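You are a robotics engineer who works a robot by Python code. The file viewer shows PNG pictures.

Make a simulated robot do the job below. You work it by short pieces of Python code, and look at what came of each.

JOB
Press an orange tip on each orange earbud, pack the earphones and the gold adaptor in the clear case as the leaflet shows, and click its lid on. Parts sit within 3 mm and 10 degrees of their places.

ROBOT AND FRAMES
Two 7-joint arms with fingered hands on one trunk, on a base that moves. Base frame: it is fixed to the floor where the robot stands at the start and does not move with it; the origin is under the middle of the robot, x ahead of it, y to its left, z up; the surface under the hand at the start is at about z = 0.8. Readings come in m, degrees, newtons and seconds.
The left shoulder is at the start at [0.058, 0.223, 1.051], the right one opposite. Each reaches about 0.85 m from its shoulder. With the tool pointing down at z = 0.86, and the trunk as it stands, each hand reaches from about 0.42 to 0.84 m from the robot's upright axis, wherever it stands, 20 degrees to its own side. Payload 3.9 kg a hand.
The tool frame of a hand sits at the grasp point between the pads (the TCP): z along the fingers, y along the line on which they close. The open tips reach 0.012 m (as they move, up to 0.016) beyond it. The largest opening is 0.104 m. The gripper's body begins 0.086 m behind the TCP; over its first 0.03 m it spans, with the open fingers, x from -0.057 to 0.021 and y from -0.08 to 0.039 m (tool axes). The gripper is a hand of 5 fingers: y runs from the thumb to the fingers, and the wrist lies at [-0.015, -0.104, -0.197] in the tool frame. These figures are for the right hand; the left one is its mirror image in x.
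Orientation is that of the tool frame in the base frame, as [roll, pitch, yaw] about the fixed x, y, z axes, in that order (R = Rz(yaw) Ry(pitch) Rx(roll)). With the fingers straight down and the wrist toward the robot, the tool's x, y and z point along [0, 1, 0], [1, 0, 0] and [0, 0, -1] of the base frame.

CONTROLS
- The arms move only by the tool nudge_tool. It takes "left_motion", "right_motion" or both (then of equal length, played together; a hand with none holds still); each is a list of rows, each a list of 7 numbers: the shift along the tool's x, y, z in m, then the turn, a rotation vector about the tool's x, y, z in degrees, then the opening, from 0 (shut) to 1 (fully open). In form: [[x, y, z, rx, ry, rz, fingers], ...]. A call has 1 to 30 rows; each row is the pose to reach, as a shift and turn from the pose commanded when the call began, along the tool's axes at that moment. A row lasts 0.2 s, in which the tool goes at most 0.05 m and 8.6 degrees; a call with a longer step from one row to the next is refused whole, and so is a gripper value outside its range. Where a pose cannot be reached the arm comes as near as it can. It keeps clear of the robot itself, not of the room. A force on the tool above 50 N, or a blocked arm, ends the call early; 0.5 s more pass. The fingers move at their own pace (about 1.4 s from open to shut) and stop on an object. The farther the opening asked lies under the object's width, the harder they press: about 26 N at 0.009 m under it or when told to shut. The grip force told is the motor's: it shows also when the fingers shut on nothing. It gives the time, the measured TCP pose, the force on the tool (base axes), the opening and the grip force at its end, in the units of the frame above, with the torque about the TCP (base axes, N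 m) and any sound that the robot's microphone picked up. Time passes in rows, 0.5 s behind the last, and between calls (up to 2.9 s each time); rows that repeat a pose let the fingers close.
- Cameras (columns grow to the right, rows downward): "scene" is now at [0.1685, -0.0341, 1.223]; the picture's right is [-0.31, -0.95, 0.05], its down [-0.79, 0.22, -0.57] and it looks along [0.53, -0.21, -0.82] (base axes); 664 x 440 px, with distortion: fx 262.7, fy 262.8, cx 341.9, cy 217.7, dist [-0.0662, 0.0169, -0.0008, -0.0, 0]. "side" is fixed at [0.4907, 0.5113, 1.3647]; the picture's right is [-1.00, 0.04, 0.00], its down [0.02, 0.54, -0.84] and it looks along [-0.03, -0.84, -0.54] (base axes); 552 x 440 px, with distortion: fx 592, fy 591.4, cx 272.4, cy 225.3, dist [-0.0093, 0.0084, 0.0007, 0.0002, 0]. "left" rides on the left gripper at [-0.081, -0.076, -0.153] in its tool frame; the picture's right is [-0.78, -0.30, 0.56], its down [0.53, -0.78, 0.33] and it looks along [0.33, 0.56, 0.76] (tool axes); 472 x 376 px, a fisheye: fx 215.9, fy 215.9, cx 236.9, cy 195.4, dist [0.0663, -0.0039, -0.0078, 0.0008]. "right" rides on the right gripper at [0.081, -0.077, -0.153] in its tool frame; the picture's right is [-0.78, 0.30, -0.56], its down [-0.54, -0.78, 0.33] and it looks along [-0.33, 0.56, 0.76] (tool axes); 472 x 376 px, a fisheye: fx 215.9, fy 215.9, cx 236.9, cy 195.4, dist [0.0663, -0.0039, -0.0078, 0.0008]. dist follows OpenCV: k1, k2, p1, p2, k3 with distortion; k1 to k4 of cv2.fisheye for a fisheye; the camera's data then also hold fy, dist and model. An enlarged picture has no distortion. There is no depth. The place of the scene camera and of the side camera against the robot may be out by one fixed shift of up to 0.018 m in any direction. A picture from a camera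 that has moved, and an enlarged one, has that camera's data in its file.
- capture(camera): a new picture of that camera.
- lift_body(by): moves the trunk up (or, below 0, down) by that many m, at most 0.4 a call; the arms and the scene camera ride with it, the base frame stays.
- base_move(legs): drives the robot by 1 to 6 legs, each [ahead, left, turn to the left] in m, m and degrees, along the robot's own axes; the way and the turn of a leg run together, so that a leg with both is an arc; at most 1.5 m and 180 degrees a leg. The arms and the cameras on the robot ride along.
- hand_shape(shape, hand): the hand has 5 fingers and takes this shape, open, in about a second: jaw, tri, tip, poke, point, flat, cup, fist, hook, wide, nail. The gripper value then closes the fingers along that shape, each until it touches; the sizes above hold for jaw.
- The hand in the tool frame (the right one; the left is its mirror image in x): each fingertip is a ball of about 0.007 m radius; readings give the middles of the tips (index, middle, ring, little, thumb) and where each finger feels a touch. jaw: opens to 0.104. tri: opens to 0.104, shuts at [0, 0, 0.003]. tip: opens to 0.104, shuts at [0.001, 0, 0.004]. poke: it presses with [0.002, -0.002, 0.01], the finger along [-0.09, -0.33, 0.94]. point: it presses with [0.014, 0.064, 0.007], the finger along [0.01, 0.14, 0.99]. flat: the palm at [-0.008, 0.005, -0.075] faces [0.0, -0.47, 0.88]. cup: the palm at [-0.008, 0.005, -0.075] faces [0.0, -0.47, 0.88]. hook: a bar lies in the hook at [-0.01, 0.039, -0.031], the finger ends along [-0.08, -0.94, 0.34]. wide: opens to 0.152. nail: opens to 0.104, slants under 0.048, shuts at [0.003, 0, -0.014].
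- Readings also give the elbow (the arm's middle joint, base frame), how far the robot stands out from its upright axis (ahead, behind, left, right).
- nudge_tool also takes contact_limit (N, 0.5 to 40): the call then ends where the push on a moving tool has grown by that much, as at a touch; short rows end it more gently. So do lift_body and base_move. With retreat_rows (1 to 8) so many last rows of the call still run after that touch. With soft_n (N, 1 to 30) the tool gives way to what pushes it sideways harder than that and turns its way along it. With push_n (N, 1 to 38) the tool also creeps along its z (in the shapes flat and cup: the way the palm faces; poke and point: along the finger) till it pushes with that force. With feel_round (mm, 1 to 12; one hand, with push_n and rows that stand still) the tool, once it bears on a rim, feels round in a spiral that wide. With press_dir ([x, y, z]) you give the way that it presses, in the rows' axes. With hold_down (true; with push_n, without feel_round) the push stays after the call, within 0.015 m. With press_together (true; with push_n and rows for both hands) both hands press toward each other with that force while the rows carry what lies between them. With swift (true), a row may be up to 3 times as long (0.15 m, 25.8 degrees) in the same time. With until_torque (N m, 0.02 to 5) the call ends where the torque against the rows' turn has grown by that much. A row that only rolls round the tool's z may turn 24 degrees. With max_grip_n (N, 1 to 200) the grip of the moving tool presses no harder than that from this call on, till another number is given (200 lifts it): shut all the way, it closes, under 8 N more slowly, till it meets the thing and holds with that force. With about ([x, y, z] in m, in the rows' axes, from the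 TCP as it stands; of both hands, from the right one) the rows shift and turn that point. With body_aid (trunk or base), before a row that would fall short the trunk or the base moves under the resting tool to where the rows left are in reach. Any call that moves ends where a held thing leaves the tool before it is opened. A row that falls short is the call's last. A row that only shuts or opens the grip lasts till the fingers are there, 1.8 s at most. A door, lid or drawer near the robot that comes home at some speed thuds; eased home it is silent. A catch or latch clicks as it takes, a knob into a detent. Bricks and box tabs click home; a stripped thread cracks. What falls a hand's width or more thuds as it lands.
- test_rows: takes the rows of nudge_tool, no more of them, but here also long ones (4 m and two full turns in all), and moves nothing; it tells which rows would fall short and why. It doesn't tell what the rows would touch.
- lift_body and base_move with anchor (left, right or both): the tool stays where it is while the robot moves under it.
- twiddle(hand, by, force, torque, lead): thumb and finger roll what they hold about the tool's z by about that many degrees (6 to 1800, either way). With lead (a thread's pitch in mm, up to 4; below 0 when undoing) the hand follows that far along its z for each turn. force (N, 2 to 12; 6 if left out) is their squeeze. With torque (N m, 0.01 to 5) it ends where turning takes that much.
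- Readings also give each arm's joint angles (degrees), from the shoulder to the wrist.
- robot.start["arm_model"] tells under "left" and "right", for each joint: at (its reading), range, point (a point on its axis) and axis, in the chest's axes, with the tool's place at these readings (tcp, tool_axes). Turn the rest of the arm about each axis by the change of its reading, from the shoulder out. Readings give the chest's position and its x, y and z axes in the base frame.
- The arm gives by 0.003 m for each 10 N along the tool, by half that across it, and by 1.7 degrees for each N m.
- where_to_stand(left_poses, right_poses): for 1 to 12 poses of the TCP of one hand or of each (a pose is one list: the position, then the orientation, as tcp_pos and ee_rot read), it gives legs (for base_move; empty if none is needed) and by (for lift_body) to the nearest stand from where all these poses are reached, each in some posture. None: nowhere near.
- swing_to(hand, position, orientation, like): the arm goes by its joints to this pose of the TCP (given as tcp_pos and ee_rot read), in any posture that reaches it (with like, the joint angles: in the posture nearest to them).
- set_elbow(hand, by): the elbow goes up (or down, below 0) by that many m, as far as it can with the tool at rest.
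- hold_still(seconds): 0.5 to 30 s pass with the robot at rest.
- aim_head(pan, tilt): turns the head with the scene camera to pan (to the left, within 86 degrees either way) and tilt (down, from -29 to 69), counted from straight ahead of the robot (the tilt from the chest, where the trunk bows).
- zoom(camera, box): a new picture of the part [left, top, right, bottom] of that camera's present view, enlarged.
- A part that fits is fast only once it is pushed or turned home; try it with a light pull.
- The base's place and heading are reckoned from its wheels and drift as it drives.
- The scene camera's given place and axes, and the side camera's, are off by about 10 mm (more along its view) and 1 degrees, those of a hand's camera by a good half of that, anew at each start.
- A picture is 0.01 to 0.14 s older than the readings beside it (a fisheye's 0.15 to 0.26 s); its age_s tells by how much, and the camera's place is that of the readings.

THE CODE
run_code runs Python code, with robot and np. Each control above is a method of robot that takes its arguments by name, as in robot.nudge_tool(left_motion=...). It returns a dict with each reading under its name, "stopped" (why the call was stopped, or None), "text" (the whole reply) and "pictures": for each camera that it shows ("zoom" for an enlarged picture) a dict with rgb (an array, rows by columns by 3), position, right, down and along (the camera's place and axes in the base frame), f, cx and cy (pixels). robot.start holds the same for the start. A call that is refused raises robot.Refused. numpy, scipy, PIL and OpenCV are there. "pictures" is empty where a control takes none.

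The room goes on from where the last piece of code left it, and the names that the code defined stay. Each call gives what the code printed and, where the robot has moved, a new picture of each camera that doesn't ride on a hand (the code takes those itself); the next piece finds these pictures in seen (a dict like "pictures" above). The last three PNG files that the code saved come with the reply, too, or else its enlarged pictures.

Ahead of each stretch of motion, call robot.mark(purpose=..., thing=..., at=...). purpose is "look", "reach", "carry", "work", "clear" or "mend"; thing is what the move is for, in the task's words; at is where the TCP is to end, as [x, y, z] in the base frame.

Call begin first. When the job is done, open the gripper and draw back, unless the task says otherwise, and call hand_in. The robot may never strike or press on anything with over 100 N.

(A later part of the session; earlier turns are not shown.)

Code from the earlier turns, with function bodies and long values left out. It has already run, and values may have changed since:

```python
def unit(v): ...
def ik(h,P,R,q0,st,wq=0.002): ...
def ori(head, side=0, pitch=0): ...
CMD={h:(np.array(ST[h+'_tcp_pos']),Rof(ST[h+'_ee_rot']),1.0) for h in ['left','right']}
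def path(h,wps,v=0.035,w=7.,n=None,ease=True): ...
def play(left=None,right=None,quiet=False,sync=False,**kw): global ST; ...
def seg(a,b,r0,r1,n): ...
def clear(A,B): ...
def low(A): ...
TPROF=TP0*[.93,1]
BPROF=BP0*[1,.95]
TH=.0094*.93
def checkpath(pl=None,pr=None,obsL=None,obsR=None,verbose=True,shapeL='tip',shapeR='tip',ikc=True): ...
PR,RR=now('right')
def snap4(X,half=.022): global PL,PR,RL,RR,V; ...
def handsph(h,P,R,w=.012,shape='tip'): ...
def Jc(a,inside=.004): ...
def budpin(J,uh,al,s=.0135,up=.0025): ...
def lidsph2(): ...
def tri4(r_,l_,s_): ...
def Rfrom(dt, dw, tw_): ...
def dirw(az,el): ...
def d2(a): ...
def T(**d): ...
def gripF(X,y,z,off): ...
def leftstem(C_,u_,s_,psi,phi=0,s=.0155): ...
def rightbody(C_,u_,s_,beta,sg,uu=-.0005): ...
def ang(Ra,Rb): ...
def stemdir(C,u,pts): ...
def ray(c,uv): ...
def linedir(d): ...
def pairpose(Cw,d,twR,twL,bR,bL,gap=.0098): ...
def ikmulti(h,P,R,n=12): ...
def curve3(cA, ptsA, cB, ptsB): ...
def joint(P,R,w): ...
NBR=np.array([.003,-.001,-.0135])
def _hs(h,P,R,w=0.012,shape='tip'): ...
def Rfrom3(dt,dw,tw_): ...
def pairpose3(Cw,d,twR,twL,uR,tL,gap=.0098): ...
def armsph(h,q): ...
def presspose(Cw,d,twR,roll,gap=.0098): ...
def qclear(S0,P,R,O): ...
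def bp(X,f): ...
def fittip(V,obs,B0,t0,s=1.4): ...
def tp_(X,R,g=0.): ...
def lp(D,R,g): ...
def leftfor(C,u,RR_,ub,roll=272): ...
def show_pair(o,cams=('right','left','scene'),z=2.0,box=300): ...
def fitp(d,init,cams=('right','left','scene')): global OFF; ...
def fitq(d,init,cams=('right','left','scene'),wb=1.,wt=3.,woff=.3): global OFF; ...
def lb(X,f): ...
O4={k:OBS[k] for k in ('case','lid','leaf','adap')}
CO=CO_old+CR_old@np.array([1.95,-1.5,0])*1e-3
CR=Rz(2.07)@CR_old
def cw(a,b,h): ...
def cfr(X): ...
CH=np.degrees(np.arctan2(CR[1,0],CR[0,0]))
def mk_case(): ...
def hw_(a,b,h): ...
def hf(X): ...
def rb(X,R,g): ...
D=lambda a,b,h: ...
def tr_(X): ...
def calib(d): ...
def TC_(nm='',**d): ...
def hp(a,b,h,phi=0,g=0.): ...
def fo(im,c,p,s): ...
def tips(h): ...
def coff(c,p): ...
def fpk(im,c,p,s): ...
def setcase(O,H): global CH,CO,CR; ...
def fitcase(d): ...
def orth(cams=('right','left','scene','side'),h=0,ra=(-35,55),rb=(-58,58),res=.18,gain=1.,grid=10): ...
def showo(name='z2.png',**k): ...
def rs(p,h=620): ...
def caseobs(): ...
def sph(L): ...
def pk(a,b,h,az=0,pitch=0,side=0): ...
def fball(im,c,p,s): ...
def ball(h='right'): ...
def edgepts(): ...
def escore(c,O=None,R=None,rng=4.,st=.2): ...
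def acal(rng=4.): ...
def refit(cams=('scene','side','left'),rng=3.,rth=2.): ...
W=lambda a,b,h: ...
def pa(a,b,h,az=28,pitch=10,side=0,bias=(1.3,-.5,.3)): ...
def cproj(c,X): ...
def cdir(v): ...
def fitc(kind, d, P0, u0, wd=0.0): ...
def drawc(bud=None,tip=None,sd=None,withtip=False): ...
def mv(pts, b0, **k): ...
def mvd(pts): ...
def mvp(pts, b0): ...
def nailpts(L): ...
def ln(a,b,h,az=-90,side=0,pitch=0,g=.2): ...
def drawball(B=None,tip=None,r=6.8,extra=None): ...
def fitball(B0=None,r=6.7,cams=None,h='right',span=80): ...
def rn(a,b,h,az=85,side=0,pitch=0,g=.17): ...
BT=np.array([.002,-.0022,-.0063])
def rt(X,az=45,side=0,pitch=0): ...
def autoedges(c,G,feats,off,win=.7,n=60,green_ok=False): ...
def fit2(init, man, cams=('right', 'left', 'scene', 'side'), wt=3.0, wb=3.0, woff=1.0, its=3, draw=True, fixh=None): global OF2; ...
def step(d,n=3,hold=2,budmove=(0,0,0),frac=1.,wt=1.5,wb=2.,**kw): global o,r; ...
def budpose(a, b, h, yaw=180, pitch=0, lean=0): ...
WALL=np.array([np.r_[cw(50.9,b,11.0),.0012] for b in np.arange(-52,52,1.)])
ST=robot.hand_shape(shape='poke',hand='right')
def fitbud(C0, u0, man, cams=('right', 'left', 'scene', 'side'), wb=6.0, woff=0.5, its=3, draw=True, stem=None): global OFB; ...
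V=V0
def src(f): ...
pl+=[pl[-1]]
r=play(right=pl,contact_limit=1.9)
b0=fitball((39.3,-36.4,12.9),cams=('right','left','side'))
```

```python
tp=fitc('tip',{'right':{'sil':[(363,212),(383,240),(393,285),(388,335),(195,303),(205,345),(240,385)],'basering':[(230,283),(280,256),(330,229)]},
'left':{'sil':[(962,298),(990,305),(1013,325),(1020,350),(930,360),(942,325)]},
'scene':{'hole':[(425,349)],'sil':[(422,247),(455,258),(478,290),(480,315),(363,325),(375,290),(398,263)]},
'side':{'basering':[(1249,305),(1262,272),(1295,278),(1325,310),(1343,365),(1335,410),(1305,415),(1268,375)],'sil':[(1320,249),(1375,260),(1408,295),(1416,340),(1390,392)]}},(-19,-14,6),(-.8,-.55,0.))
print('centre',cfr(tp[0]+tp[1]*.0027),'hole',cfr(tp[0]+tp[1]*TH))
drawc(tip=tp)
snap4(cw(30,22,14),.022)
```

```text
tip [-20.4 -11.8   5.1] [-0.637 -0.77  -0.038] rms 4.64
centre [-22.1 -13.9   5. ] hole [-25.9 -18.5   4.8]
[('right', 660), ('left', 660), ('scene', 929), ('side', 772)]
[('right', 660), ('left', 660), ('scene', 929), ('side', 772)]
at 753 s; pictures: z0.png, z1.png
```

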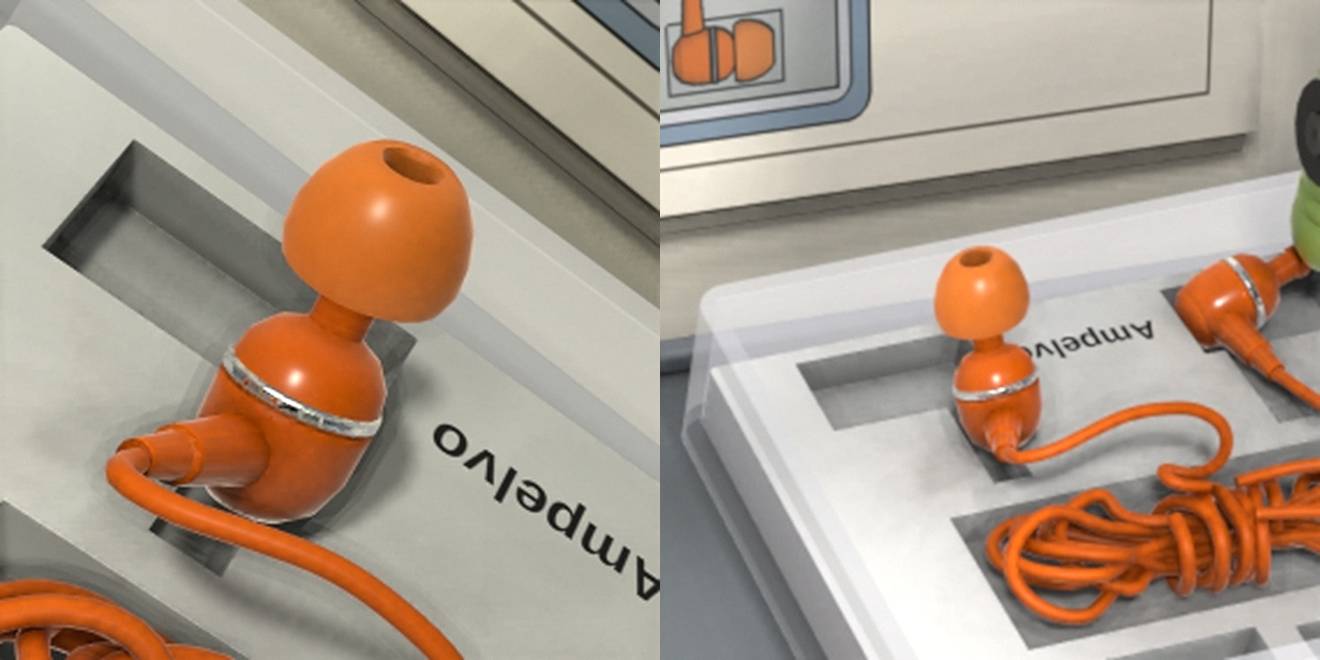

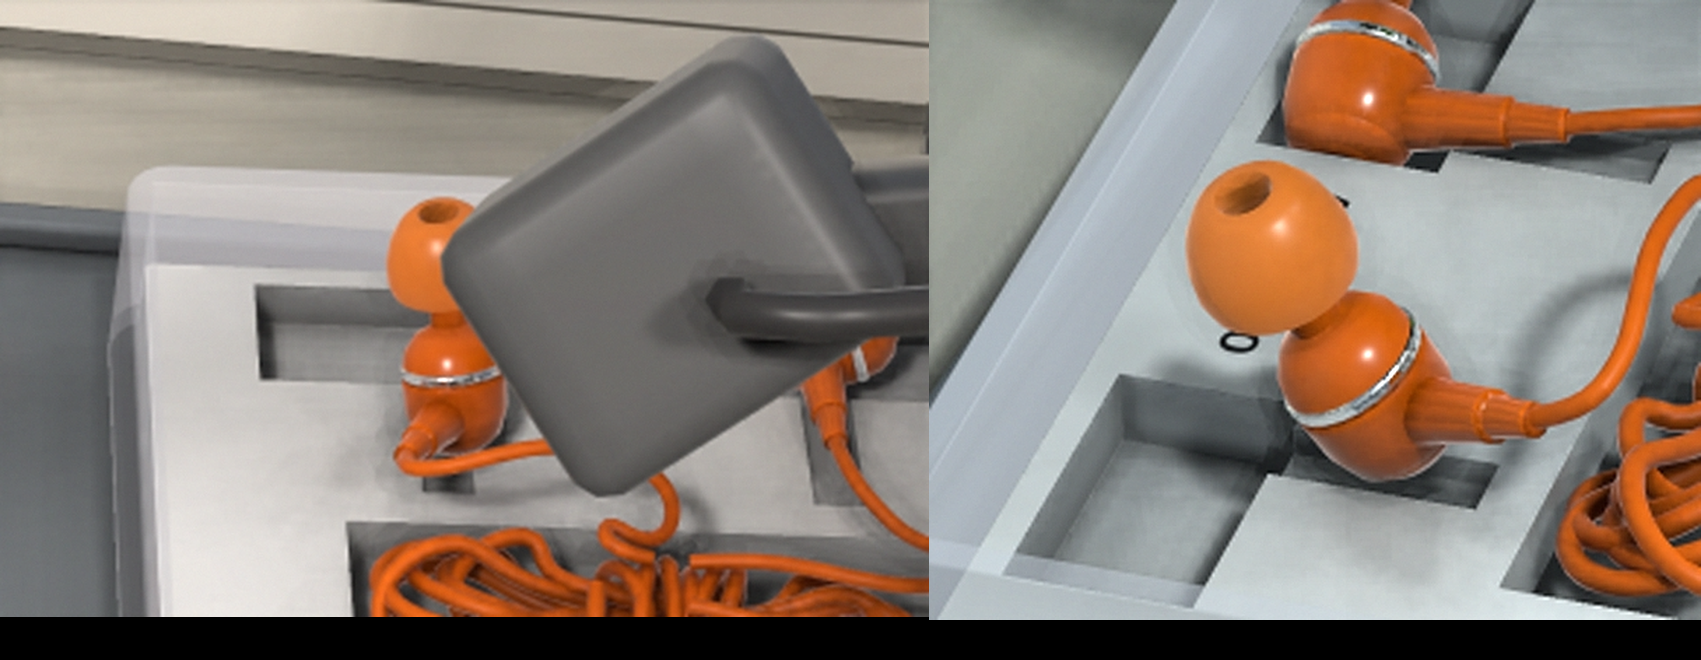

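```python
tpL=tp
OF2={}
u0=cdir((.42,.2,.88));C0=cw(25.8,20.6,5)
man={('tip','right'):{'hole':[(412,165)]},('tip','side'):{'hole':[(1243,193)]},('tip','left'):{'hole':[(975,258)]},('tip','scene'):{'hole':[(440,211)]},
('bud','side'):{'ring':[(1290,415),(1330,420),(1375,398),(1405,360),(1415,322)]},('bud','right'):{'ring':[(228,358),(255,385),(300,412),(350,429),(378,424)]},('bud','left'):{'ring':[(958,394),(995,394),(1035,380)]},('bud','scene'):{'ring':[(405,378),(445,381),(490,376)]}}
o=fit2({'tip':(C0+u0*.012,u0),'bud':(C0,u0)},man,wt=1.,wb=1.,woff=.15)
Se=TC_('stemR',right=(135,460),left=(1003,447),side=(1540,418),scene=(408,447))
```

```text
n {'tri': 54, 'tle': 53, 'tsc': 34, 'tsi': 51, 'bri': 40, 'ble': 47, 'bsc': 31, 'bsi': 31} med 0.62 off [[0.3, -1.2], [-0.2, 0.6], [-1.2, -0.2], [0.0, 0.2]]
tip [31.9 22.7 17.1] [0.192 0.235 0.953] bud [26.1 20.8  6.8] [0.453 0.171 0.875] noz [31.6 22.9 17.6]
nozzle end depth in tip 0.44 lateral (a,b) [-0.34  0.08] angle 16.1 tip in tool [60.1 -0.1 -1.4] [ 0.218  0.491 -0.844]
stemR [11.1 28.  12.6] [ 0.2 -0.2  0.3  0.2 -0.4 -0.4 -0.5  0.6]
at 753 s; pictures: z2.png
```

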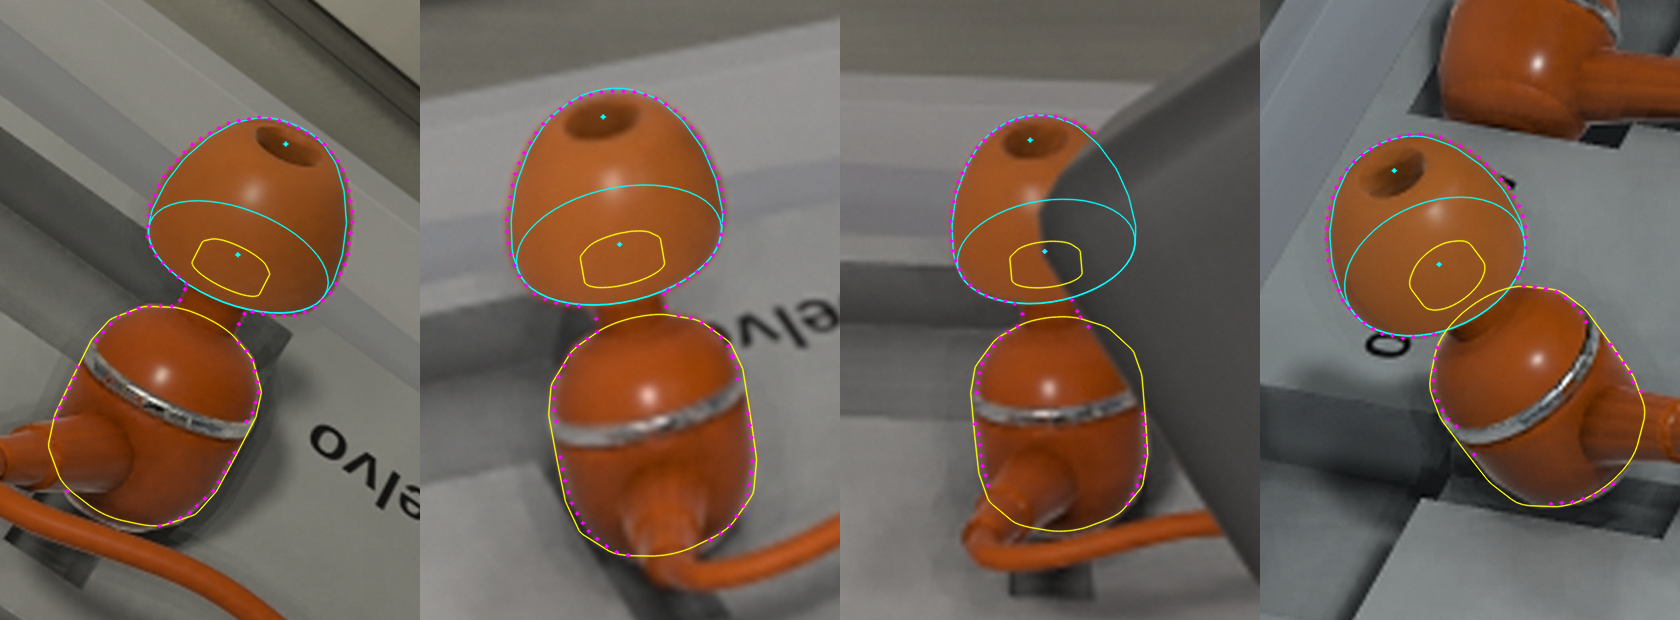

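```python
def Rax(t,az):
    # tool z along -t, tool y toward heading az (case frame)
    z=-cdir(t);y=cdir((np.cos(np.radians(az)),np.sin(np.radians(az)),0));y=unit(y-z*(y@z));return np.c_[np.cross(y,z),y,z]
def rtp(B,t,az,g=0.,BT_=None):
    R=Rax(t,az);return (cw(*B)-R@(BT if BT_ is None else BT_),R,g)
print(BT,NBR)
for t in ((.2,.2,.96),(.3,.18,.94),(.1,.1,1)):
  for az in (45,63,80,90):
    P,R,g=rtp((31.9,22.7,17.1),t,az,.17);S=handsph('right',P,R,.02,'nail')
    q,e1,e2,m=ik('right',P,R,np.array(ST['right_joint angles']),ST)
    print(t,az,'leaf',round(clear(S,O4['leaf'])[0],1),'left',round(clear(S,handsph('left',*CMD['left'][:2],.02,'nail'))[0]),'ik',round(e1,1),round(e2,1),round(m),q.round().astype(int).tolist())
for ln_,az in ((0,90),(15,90),(25,90),(0,75),(20,75)):
    t=(0,np.sin(np.radians(ln_)),np.cos(np.radians(ln_)));B=np.array([40,22,1])+7*np.array(t)
    P,R,g=rtp(B,t,az);S=handsph('right',P,R,.012,'nail')
    q,e1,e2,m=ik('right',P,R,np.array(ST['right_joint angles']),ST)
    print('pocket',ln_,az,'leaf',round(clear(S,O4['leaf'])[0],1),'wall',clear(S,WALL)[0],'ik',round(e1,1),round(e2,1),round(m),q.round().astype(int).tolist(),'lowest',round((S[:,2]-S[:,3]-CO[2]).min()*1e3,1))
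```

```text
[ 0.002  -0.0022 -0.0063] [ 0.003  -0.001  -0.0135]
(0.2, 0.2, 0.96) 45 leaf 17.3 left 120 ik 0.0 0.0 44 [100, 55, -89, 100, 84, -71, 18]
(0.2, 0.2, 0.96) 63 leaf 17.1 left 154 ik 0.0 0.0 44 [97, 54, -87, 93, 96, -71, -7]
(0.2, 0.2, 0.96) 80 leaf 21.8 left 146 ik 0.0 0.0 40 [96, 51, -86, 84, 108, -75, -30]
(0.2, 0.2, 0.96) 90 leaf 26.0 left 142 ik 0.0 0.0 36 [98, 49, -88, 79, 114, -79, -43]
(0.3, 0.18, 0.94) 45 leaf 11.9 left 132 ik 0.0 0.0 42 [99, 53, -88, 94, 90, -73, 14]
(0.3, 0.18, 0.94) 63 leaf 12.9 left 160 ik 0.0 0.0 41 [96, 52, -85, 87, 102, -74, -11]
(0.3, 0.18, 0.94) 80 leaf 18.4 left 152 ik 0.0 0.0 34 [93, 49, -81, 78, 110, -81, -32]
(0.3, 0.18, 0.94) 90 leaf 21.7 left 147 ik 0.0 0.0 31 [94, 46, -83, 73, 116, -84, -44]
(0.1, 0.1, 1) 45 leaf 23.1 left 130 ik 0.0 0.0 38 [98, 60, -88, 106, 79, -63, 20]
(0.1, 0.1, 1) 63 leaf 23.6 left 153 ik 0.0 0.0 45 [93, 59, -82, 99, 93, -63, -7]
(0.1, 0.1, 1) 80 leaf 26.5 left 146 ik 0.0 0.0 48 [93, 56, -83, 91, 106, -67, -31]
(0.1, 0.1, 1) 90 leaf 31.3 left 142 ik 0.0 0.0 42 [92, 54, -81, 86, 111, -73, -43]
pocket 0 90 leaf 26.0 wall 3.2 ik 0.0 0.0 52 [91, 58, -82, 89, 112, -63, -48] lowest 8.2
pocket 15 90 leaf 22.7 wall 4.2 ik 0.0 0.0 42 [96, 51, -87, 88, 101, -73, -37] lowest 4.4
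pocket 25 90 leaf 18.4 wall 4.3 ik 0.0 0.0 36 [99, 46, -90, 86, 96, -79, -33] lowest 0.6
pocket 0 75 leaf 19.3 wall 1.6 ik 0.0 0.0 47 [89, 61, -81, 97, 101, -57, -28] lowest 8.2
pocket 20 75 leaf 17.6 wall -2.6 ik 0.0 0.0 43 [98, 51, -88, 95, 88, -72, -15] lowest 2.9
at 753 s; pictures: none, as the robot has not moved
```

```python
tR=np.array([.2,.21,.957]);BR=np.array([31.9,22.7,17.1])
P,R,g=CMD['right'];e=rtp(BR+tR*36,tR,65,1.)
pr=path('right',[(P+CR@np.array([-.001,-.002,.006]),R,1.),(P+CR@np.array([-.002,.004,.026]),ori(CH+22,0,12),1.),e],v=.014,w=7.2)
obs=dict(O4,tipR=sph([(32.5,23.4,20.5,6.5)]))
checkpath(None,pr,None,obs,shapeL='nail',shapeR='poke')
S=handsph('right',e[0],e[1],.104,'tip');print({k:round(clear(S,o_)[0],1) for k,o_ in obs.items()},low(S))
S=handsph('right',e[0],e[1],.104,'nail');print({k:round(clear(S,o_)[0],1) for k,o_ in obs.items()},low(S))
```

```text
12 rows {'r-case': (9.9, 0), 'r-lid': (121.2, 11), 'r-leaf': (27.3, 11), 'r-adap': (142.0, 11), 'r-tipR': (7.9, 10), 'r-low': (27.7, 0), 'r-ikerr': (-0.0, 11), 'r-margin': (13.9, 0), 'r-tab': (155.0, 0), 'hands': (127.0, 0)} {'left': [82, 33, -73, 126, 52, -65, 90], 'right': [100, 51, -84, 89, 99, -76, -10]}
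{'case': np.float64(23.1), 'lid': np.float64(132.8), 'leaf': np.float64(29.5), 'adap': np.float64(128.2), 'tipR': np.float64(47.3)} 29.9
{'case': np.float64(37.6), 'lid': np.float64(138.5), 'leaf': np.float64(29.5), 'adap': np.float64(123.1), 'tipR': np.float64(48.5)} 47.6
at 753 s; pictures: none, as the robot has not moved
```

```python
e=rtp(BR+tR*43,tR,65,1.)
pr=path('right',[(P+CR@np.array([-.001,-.002,.006]),R,1.),(P+CR@np.array([-.002,.004,.030]),ori(CH+22,0,12),1.),e],v=.014,w=7.2)
robot.mark(purpose='mend',thing="right earbud's loosened tip",at=rtp(BR,tR,65)[0].tolist())
r=play(right=pr)
ST=robot.hand_shape(shape='nail',hand='right');CMD['right']=(e[0],e[1],1.)
pr=path('right',[rtp(BR+tR*24,tR,65,.3),rtp(BR+tR*14,tR,65,.19)],v=.012,w=7,n=9)
r=play(right=pr+[pr[-1]]*2)
snap4(cw(20,-10,0),.05);refit();snap4(cw(33,24,27),.03)
```

```text
right [ 0.5357 -0.2363  0.8696] [-164.1   -5.9  137.9] dev mm [-0.1  1.5 -2.1] deg 0.4 F [0.3, 0.3, -0.9] w 0.0 g 0.1
    q [ 115   50 -105   89  109  -67  -12] idx [0.0018, 0.0015, 0.0031] th [0.0059, -0.0029, -0.0405]
  > right joints allow a turn about the tool's z of: [170.0, -80.0]
right [ 0.5283 -0.2415  0.8426] [-164.1   -5.7  137.9] dev mm [-0.2  0.4 -1.3] deg 0.3 F [-0.1, 0.8, -0.2] w 0.0199 g 0.0
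    q [ 112   52 -105   91  107  -64  -12] idx [0.0026, 0.0155, -0.0157] th [0.0022, -0.017, -0.0152]
  > left_mean force: [0.18, -0.08, 0.08]
  > right_mean force: [0.16, -0.03, 0.12]
  > right joints allow a turn about the tool's z of: [180.0, -90.0]
[('right', 660), ('left', 660), ('scene', 929), ('side', 772)]
case moved [ 0.05  0.04 -0.03] score 267 CH -17.3
offsets right [ 0.8 -2.4] (48) | left [-0.2  0.6] (80) | scene [-1.  0.] (90) | side [0. 0.] (83)
[('right', 660), ('left', 660), ('scene', 929), ('side', 772)]
at 760 s; pictures: scene, side, z0.png, z1.png
```

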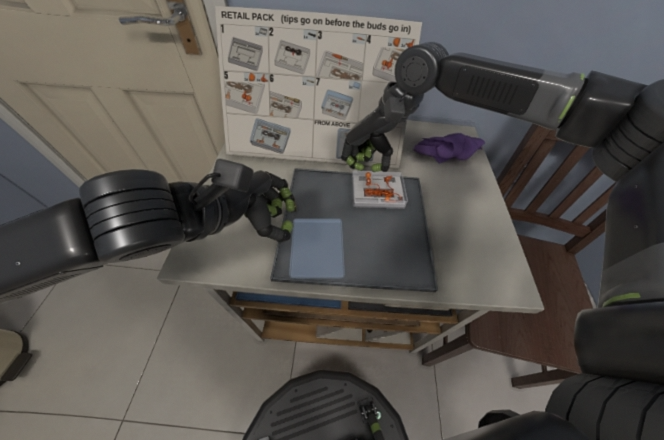

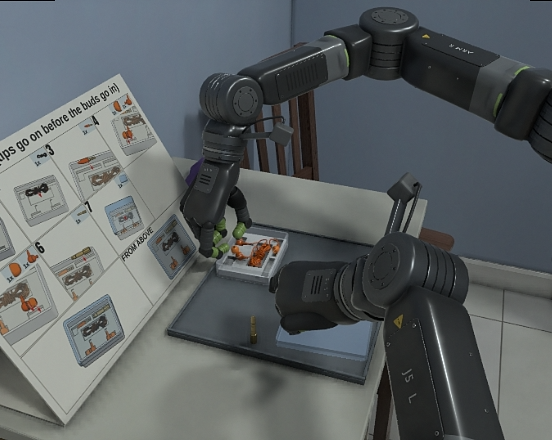

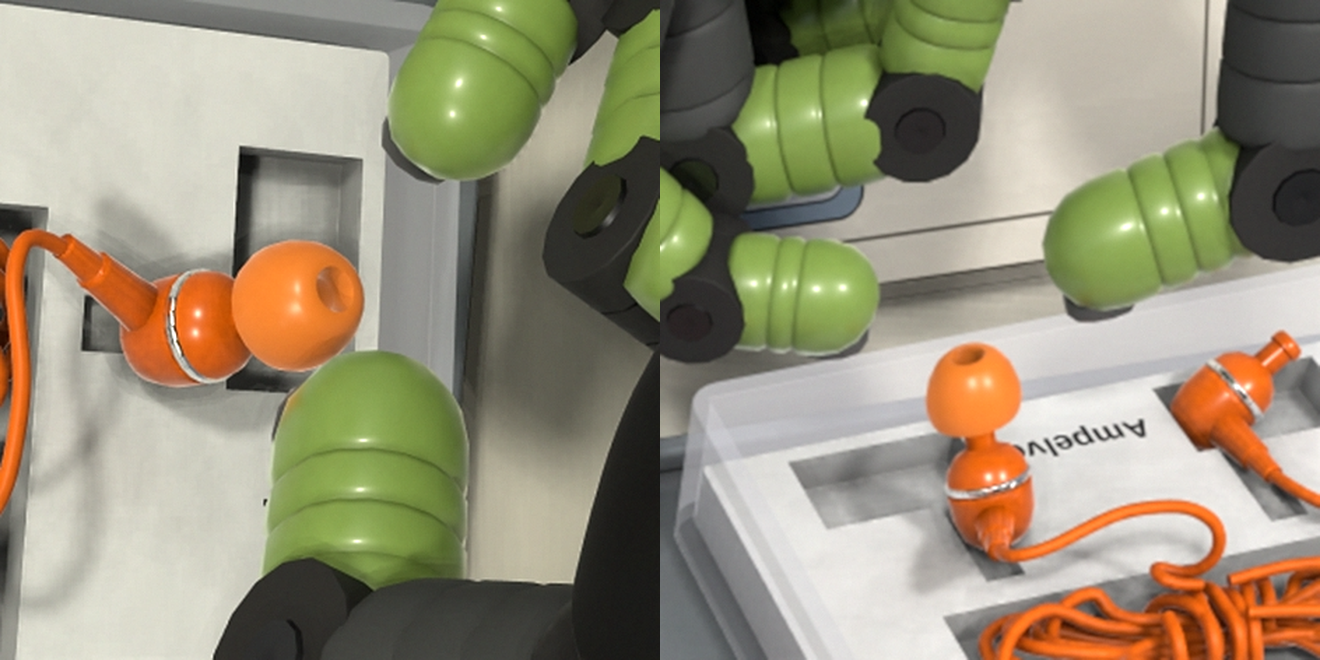

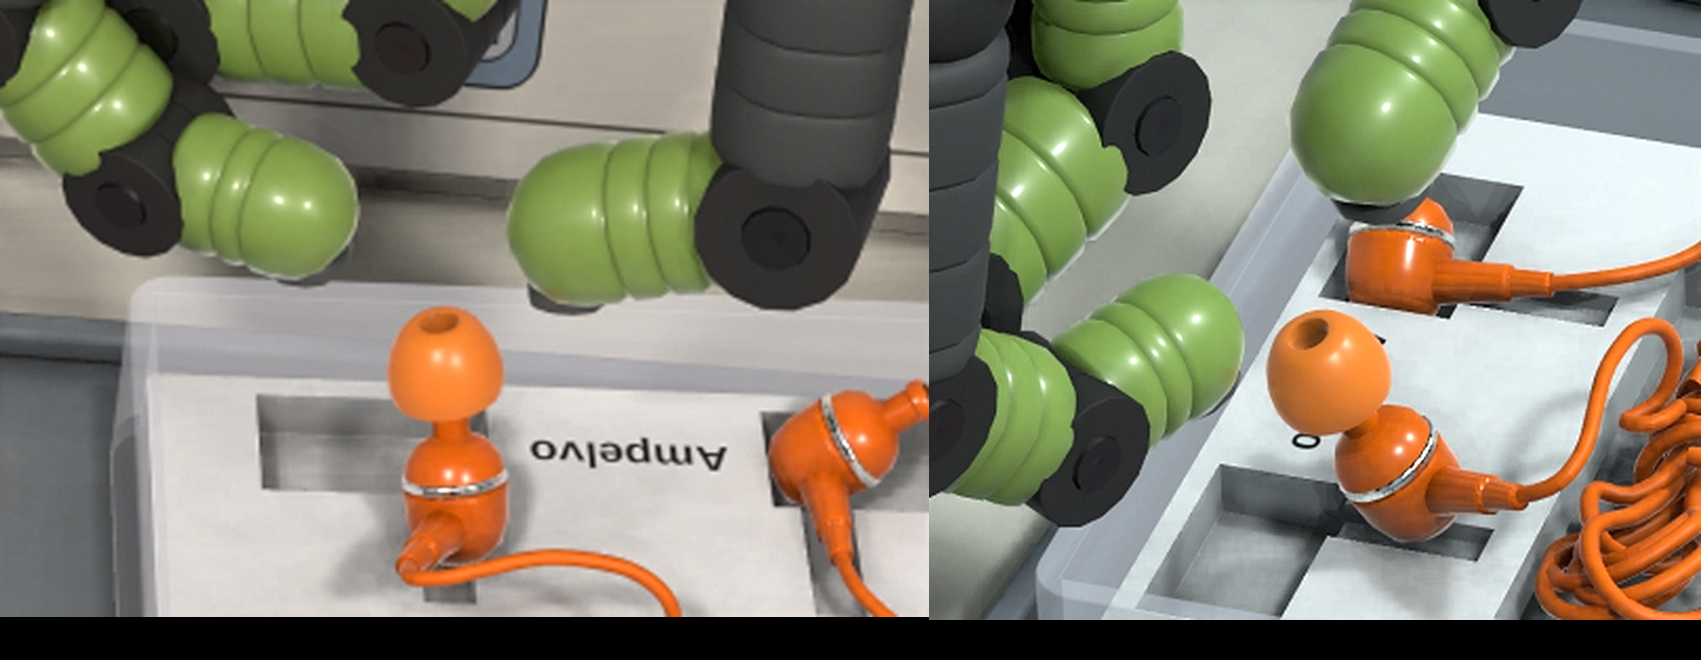

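```python
def balls(idx,th,B=None,t=None):
    Fi=TC_('idx',**idx);Ft=TC_('th',**th);Rm=RR
    print('in tool idx',((Fi-PR)@Rm*1e3).round(1),'th',((Ft-PR)@Rm*1e3).round(1),'span %.1f'%(np.linalg.norm(Fi-Ft)*1e3))
    if B is not None:
        M=(Fi+Ft)/2;print('tip base from the balls\' middle, tool axes',((B-M)@Rm*1e3).round(1),'hole',((B+t*TH-M)@Rm*1e3).round(1),'line in tool',(unit(Fi-Ft)@Rm).round(3))
    return Fi,Ft
H=TC_('hole',right=(338,290),left=(967,354),scene=(440,321),side=(1310,333))
Fi,Ft=balls(dict(right=(465,105),left=(822,297),scene=(292,212),side=(1180,338)),dict(right=(370,440),left=(1108,245),scene=(583,222),side=(1372,125)),*o['tip'])
print(cfr(o['tip'][0]+o['tip'][1]*TH))
```

```text
hole [33.8 24.8 25.2] [-0.2 -0.   0.2  0.  -0.2  0.2 -0.3 -0.2]
idx [41.5 41.9 33.3] [-0.9  0.1  1.6 -1.  -1.2 -0.3 -0.8  1. ]
th [30.5 11.8 42.1] [ 0.3 -0.1 -0.7 -0.5  0.6  0.9  0.4 -0.2]
in tool idx [  2.1  14.7 -14.9] th [  0.4 -18.6 -14.9] span 33.3
tip base from the balls' middle, tool axes [ 0.   0.3 21.5] hole [ 0.2  0.5 12.7] line in tool [ 0.05   0.999 -0.   ]
[33.5 24.8 25.4]
at 760 s; pictures: none, as the robot has not moved
```

```python
def mvt(pts,g=None,h='right'):
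    P,R,g0=CMD[h];return [(P+R@np.array(p,float)*1e-3,R,g0 if g is None else g) for p in pts]
pr=path('right',mvt([(0,.3,12.3)]),v=.003)
r=play(right=pr+[pr[-1]]*2,contact_limit=2.5)
snap4(cw(32,23,20),.024)
```

```text
right [ 0.5258 -0.2442  0.8317] [-164.2   -5.8  137.8] dev mm [ 0.2 -0.8 -0.3] deg 0.3 F [-0.4, 0.2, 1.3] w 0.0199 g 0.0
    q [ 111   52 -106   92  106  -63  -12] idx [0.0032, 0.0169, -0.0143] th [0.0027, -0.0179, -0.0155]
  > left_mean force: [0.44, -0.31, 0.0]
  > right_mean force: [0.07, -0.22, 2.01]
  > right_touch: [[-0.001, 0.0354, -0.0139], -, -, -, -]
  > right joints allow a turn about the tool's z of: [180.0, -90.0]
[('right', 660), ('left', 660), ('scene', 929), ('side', 772)]
at 761 s; pictures: scene, side, z0.png, z1.png
```

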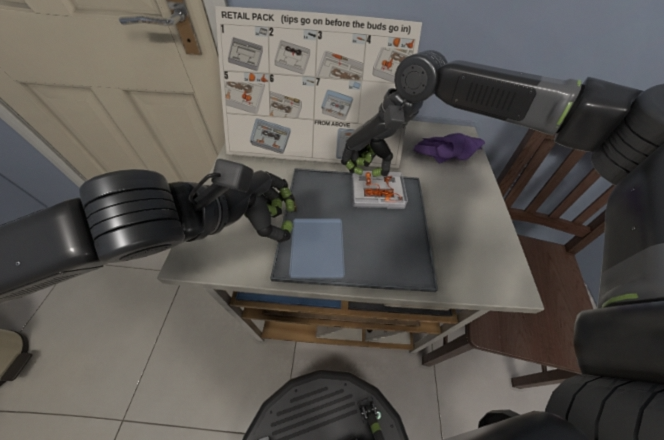

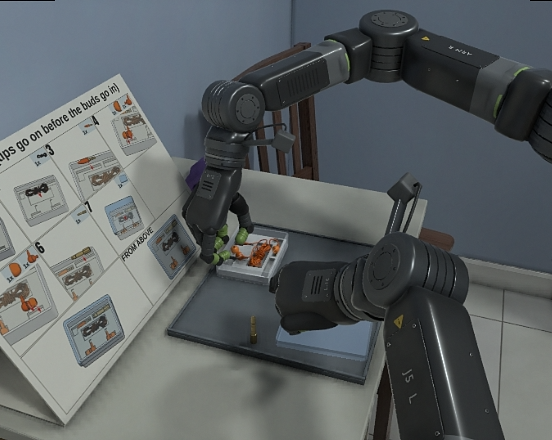

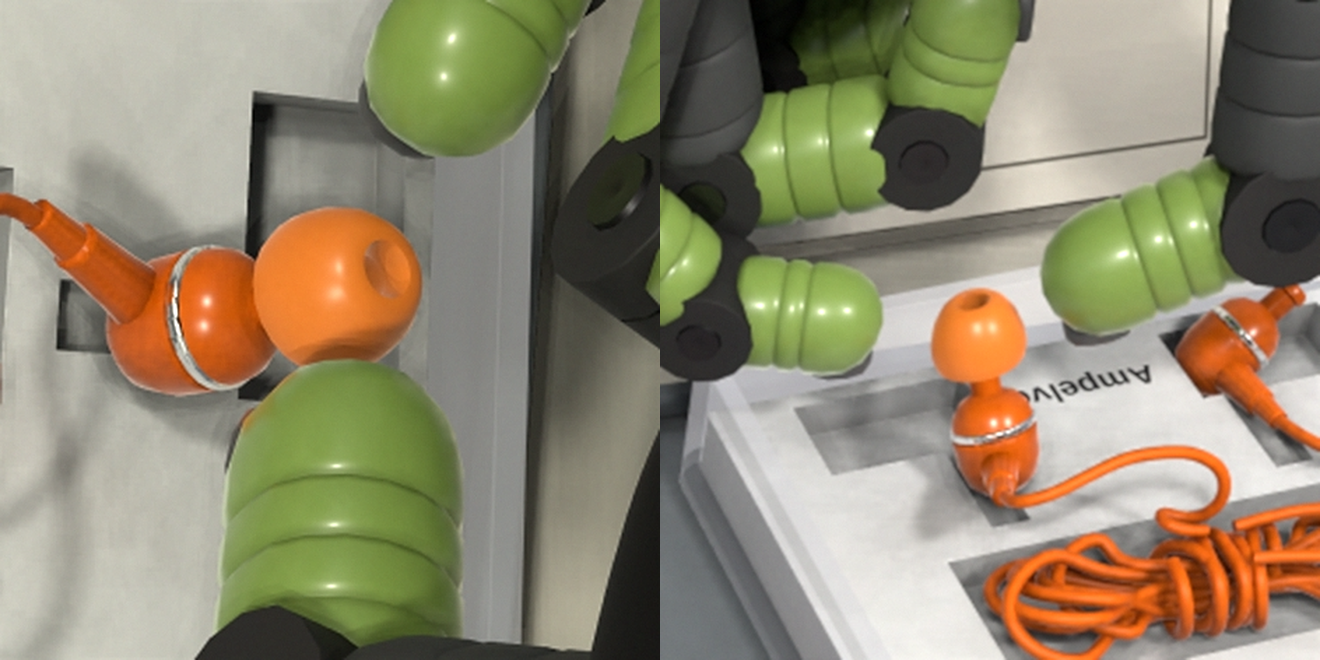

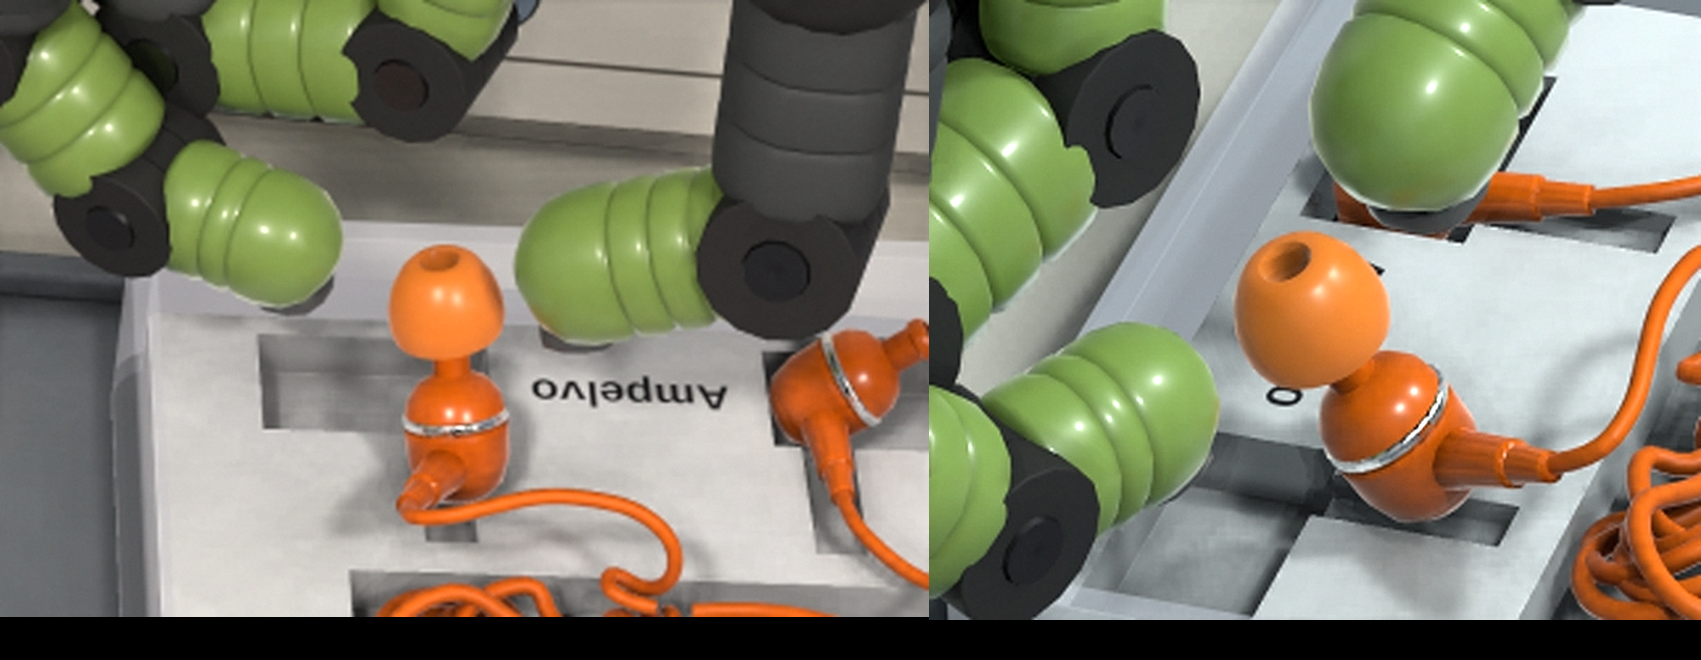

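```python
Fi,Ft=balls(dict(right=(455,68),left=(826,318),scene=(277,241),side=(1133,403)),dict(right=(343,465),left=(1105,268),scene=(592,263),side=(1413,110)),*o['tip'])
Ki=TC_('idx knuckle face',left=(693,340),scene=(110,228),side=(1032,548));print(((Ki-PR)@RR*1e3).round(1))
Kt=TC_('th knuckle face',left=(1293,226),scene=(777,271));print(((Kt-PR)@RR*1e3).round(1))
print('touch',cfr(PR+RR@np.array([-0.001,0.0354,-0.0139])))
S=handsph('right',PR,RR,.02,'nail');L=np.c_[(S[:,:3]-PR)@RR*1e3,S[:,3]*1e3];print(L[L[:,2]>-35].round(1))
print(clear(S,O4['case']));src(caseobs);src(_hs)
```

```text
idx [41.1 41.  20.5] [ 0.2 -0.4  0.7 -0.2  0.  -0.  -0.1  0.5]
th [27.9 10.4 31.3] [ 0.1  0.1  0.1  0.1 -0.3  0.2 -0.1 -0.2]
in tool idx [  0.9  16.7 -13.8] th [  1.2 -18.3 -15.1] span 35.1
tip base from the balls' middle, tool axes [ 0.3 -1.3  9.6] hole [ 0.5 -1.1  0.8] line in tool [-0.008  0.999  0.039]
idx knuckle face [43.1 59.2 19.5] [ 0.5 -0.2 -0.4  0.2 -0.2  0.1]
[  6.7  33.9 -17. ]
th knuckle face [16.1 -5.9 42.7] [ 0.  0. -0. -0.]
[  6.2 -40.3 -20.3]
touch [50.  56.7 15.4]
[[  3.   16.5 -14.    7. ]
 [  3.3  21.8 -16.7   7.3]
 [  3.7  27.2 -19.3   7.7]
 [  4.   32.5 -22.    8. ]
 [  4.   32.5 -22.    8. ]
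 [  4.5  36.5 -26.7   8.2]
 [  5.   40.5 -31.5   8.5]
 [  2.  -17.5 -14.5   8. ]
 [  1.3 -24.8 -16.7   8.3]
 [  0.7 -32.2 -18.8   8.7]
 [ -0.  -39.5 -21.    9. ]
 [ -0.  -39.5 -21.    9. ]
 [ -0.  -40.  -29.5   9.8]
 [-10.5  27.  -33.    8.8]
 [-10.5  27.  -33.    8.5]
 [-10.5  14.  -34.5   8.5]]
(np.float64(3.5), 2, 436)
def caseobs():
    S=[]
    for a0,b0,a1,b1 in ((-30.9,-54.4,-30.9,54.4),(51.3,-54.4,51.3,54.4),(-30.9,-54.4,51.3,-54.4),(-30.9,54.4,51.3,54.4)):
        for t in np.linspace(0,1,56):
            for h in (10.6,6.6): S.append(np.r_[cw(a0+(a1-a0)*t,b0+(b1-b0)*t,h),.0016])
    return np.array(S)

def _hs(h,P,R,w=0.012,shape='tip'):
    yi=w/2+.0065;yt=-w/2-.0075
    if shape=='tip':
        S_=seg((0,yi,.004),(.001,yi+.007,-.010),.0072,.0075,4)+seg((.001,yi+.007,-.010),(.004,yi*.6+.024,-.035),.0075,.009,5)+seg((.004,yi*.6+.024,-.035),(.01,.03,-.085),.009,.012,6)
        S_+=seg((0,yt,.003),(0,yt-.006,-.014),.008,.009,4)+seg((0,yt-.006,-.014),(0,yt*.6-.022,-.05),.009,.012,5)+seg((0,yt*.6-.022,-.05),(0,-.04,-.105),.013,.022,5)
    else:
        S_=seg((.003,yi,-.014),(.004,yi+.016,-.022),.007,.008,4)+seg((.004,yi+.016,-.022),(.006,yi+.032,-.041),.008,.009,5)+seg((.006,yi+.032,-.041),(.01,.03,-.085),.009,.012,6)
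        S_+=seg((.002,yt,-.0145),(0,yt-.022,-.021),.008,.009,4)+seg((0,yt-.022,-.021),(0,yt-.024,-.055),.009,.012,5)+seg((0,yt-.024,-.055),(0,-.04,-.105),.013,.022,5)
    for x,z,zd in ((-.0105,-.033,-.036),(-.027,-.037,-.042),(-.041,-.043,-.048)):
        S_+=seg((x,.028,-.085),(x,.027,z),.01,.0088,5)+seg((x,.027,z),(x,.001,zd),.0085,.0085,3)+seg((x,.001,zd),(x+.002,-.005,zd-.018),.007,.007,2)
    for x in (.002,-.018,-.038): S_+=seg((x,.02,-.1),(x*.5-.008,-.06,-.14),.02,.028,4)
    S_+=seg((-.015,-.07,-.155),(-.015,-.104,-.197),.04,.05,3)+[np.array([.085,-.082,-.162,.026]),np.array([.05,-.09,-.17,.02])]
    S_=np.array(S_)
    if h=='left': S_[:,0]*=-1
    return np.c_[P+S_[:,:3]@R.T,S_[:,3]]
at 761 s; pictures: none, as the robot has not moved
```

```python
_hs0=_hs
def _hs(h,P,R,w=0.012,shape='tip'):
    S=_hs0(h,P,R,w,shape)
    if shape=='nail':
        yi=w/2+.0065;E=np.array(seg((.002,yi,-.0142),(.002,yi+.017,-.017),.007,.0075,4))
        if h=='left': E[:,0]*=-1
        S=np.vstack([S,np.c_[P+E[:,:3]@R.T,E[:,3]]])
    return S
print(clear(handsph('right',PR,RR,.02,'nail'),O4['case']))
Pc,Rc,g=CMD['right'];X=o['tip'][0]+o['tip'][1]*.001;Xt=(X-Pc)@Rc;print(Xt*1e3)
t1=np.array([.17,.06,.983]);R1=Rax(t1,68);P1=X-R1@(Xt+np.array([0,0,-.0011]))
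print(clear(handsph('right',P1,R1,.02,'nail'),O4['case']),clear(handsph('right',P1,R1,.011,'nail'),O4['case']))
pr=path('right',[(P1,R1,.19)],v=.002,w=3)
r=play(right=pr+[pr[-1]]*2,contact_limit=2.5)
snap4(cw(32,23,20),.024)
```

```text
(np.float64(-0.2), 79, 440)
[ 2.0477 -2.4416 -5.5939]
(np.float64(4.4), 79, 440) (np.float64(4.9), 79, 438)
right [ 0.5272 -0.2431  0.8305] [-173.    -7.8  140.6] dev mm [ 1.4 -0.7 -0.6] deg 0.2 F [0.0, -0.1, 0.3] w 0.0202 g 0.0
    q [ 107   58 -102   94  110  -57  -19] idx [0.0032, 0.0169, -0.0143] th [0.0027, -0.0179, -0.0155]
  > left_mean force: [-0.11, 0.26, 0.22]
  > right_mean force: [0.16, 0.02, 0.11]
  > right joints allow a turn about the tool's z of: [200.0, -130.0]
[('right', 660), ('left', 660), ('scene', 929), ('side', 772)]
at 763 s; pictures: scene, side, z0.png, z1.png
```

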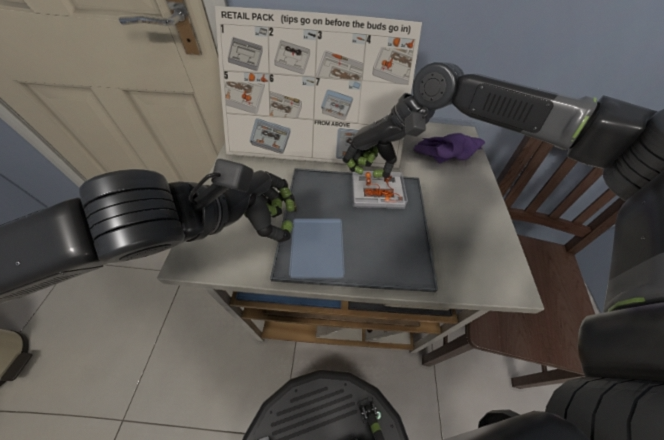

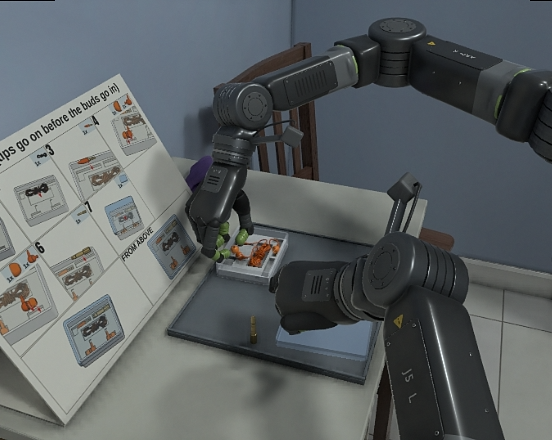

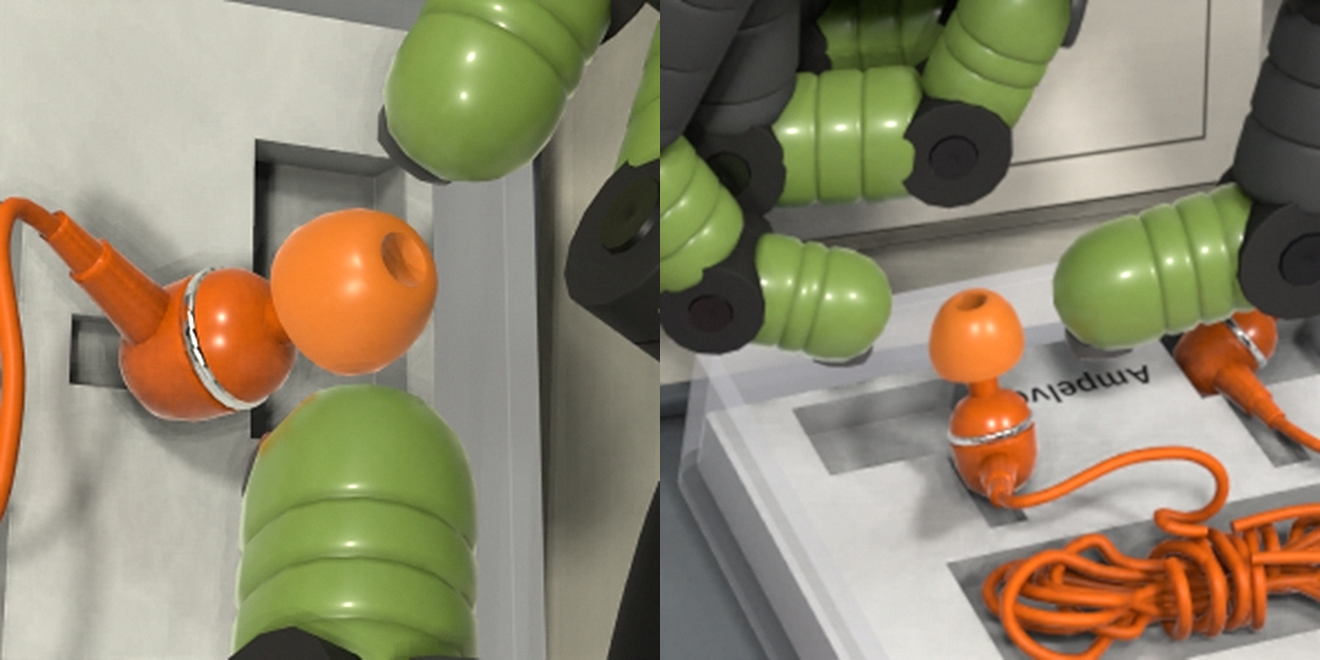

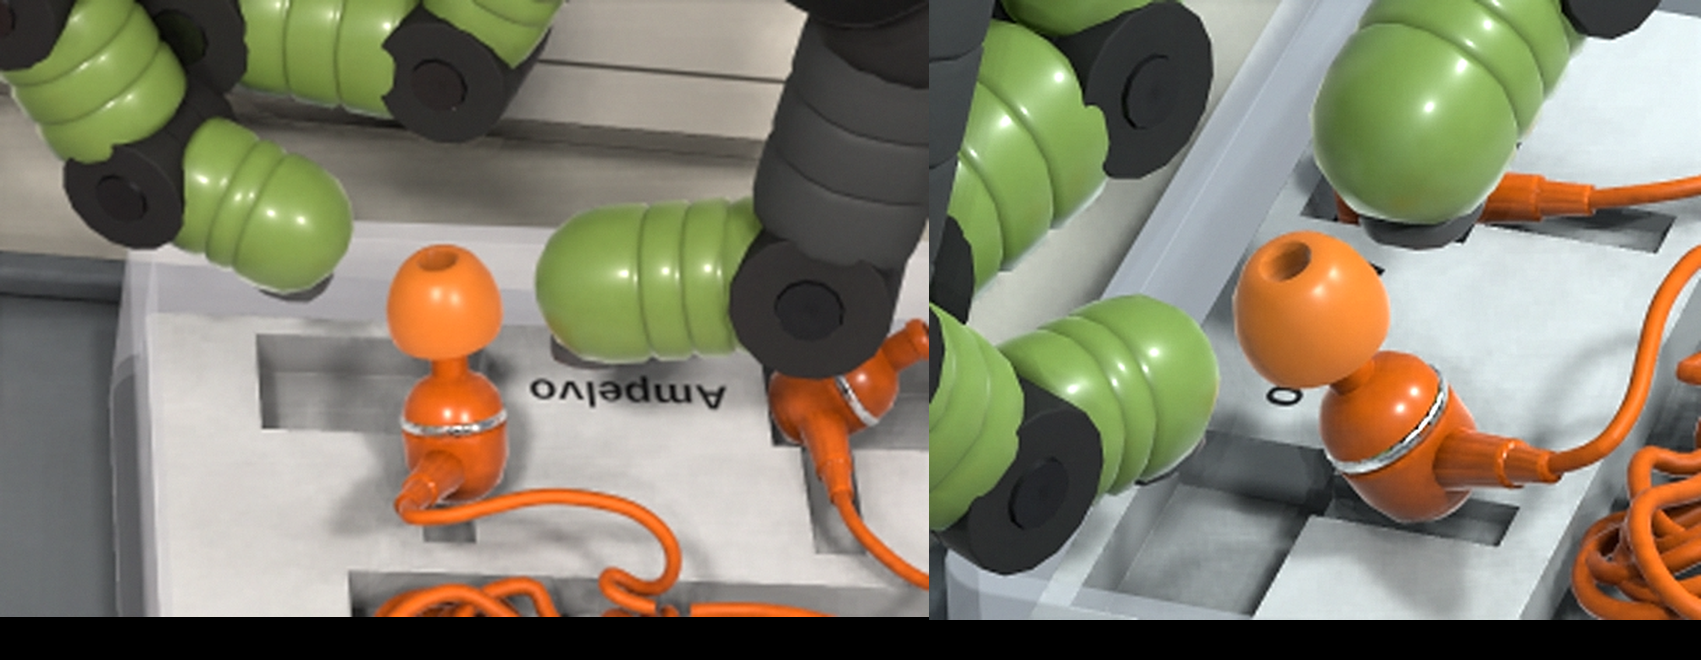

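```python
H=TC_('hole',right=(405,257),left=(970,301),scene=(438,259),side=(1284,263))
Fi,Ft=balls(dict(right=(473,95),left=(834,303),scene=(288,226),side=(1135,377)),dict(right=(358,492),left=(1117,285),scene=(611,282),side=(1415,122)),*o['tip'])
```

```text
hole [34.4 24.8 25. ] [-0.6  0.1  0.  -0.2 -0.1  0.1 -0.4 -0.2]
idx [42.  39.7 22.1] [-0.6 -0.5  0.7 -0.1  0.2 -0.2 -0.7  0.3]
th [29.2  7.1 27.6] [-0.6  0.  -0.1 -0.3  0.1  0.1 -0.4 -0. ]
in tool idx [  1.4  16.3 -13.5] th [  1.8 -19.1 -14.9] span 35.4
tip base from the balls' middle, tool axes [ 2.2 -1.1  8.3] hole [ 2.5  0.5 -0.3] line in tool [-0.011  0.999  0.038]
at 763 s; pictures: none, as the robot has not moved
```

```python
pr=path('right',mvt([(1.7,-.3,0)]),v=.001)
r=play(right=pr+[pr[-1]]*2,contact_limit=2.5)
snap4(cw(32,23,20),.024)
```

```text
right [ 0.5246 -0.243   0.8304] [-173.    -7.8  140.6] dev mm [ 0.3 -1.4 -1. ] deg 0.2 F [-0.8, 0.6, -0.3] w 0.0202 g 0.2
    q [ 107   58 -102   94  110  -57  -18] idx [0.0032, 0.0169, -0.0143] th [0.0027, -0.0179, -0.0155]
  > left_mean force: [-0.09, 0.64, 0.05]
  > right_mean force: [0.14, 0.35, 0.54]
  > right joints allow a turn about the tool's z of: [200.0, -130.0]
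[('right', 660), ('left', 660), ('scene', 929), ('side', 772)]
at 764 s; pictures: scene, side, z0.png, z1.png
```

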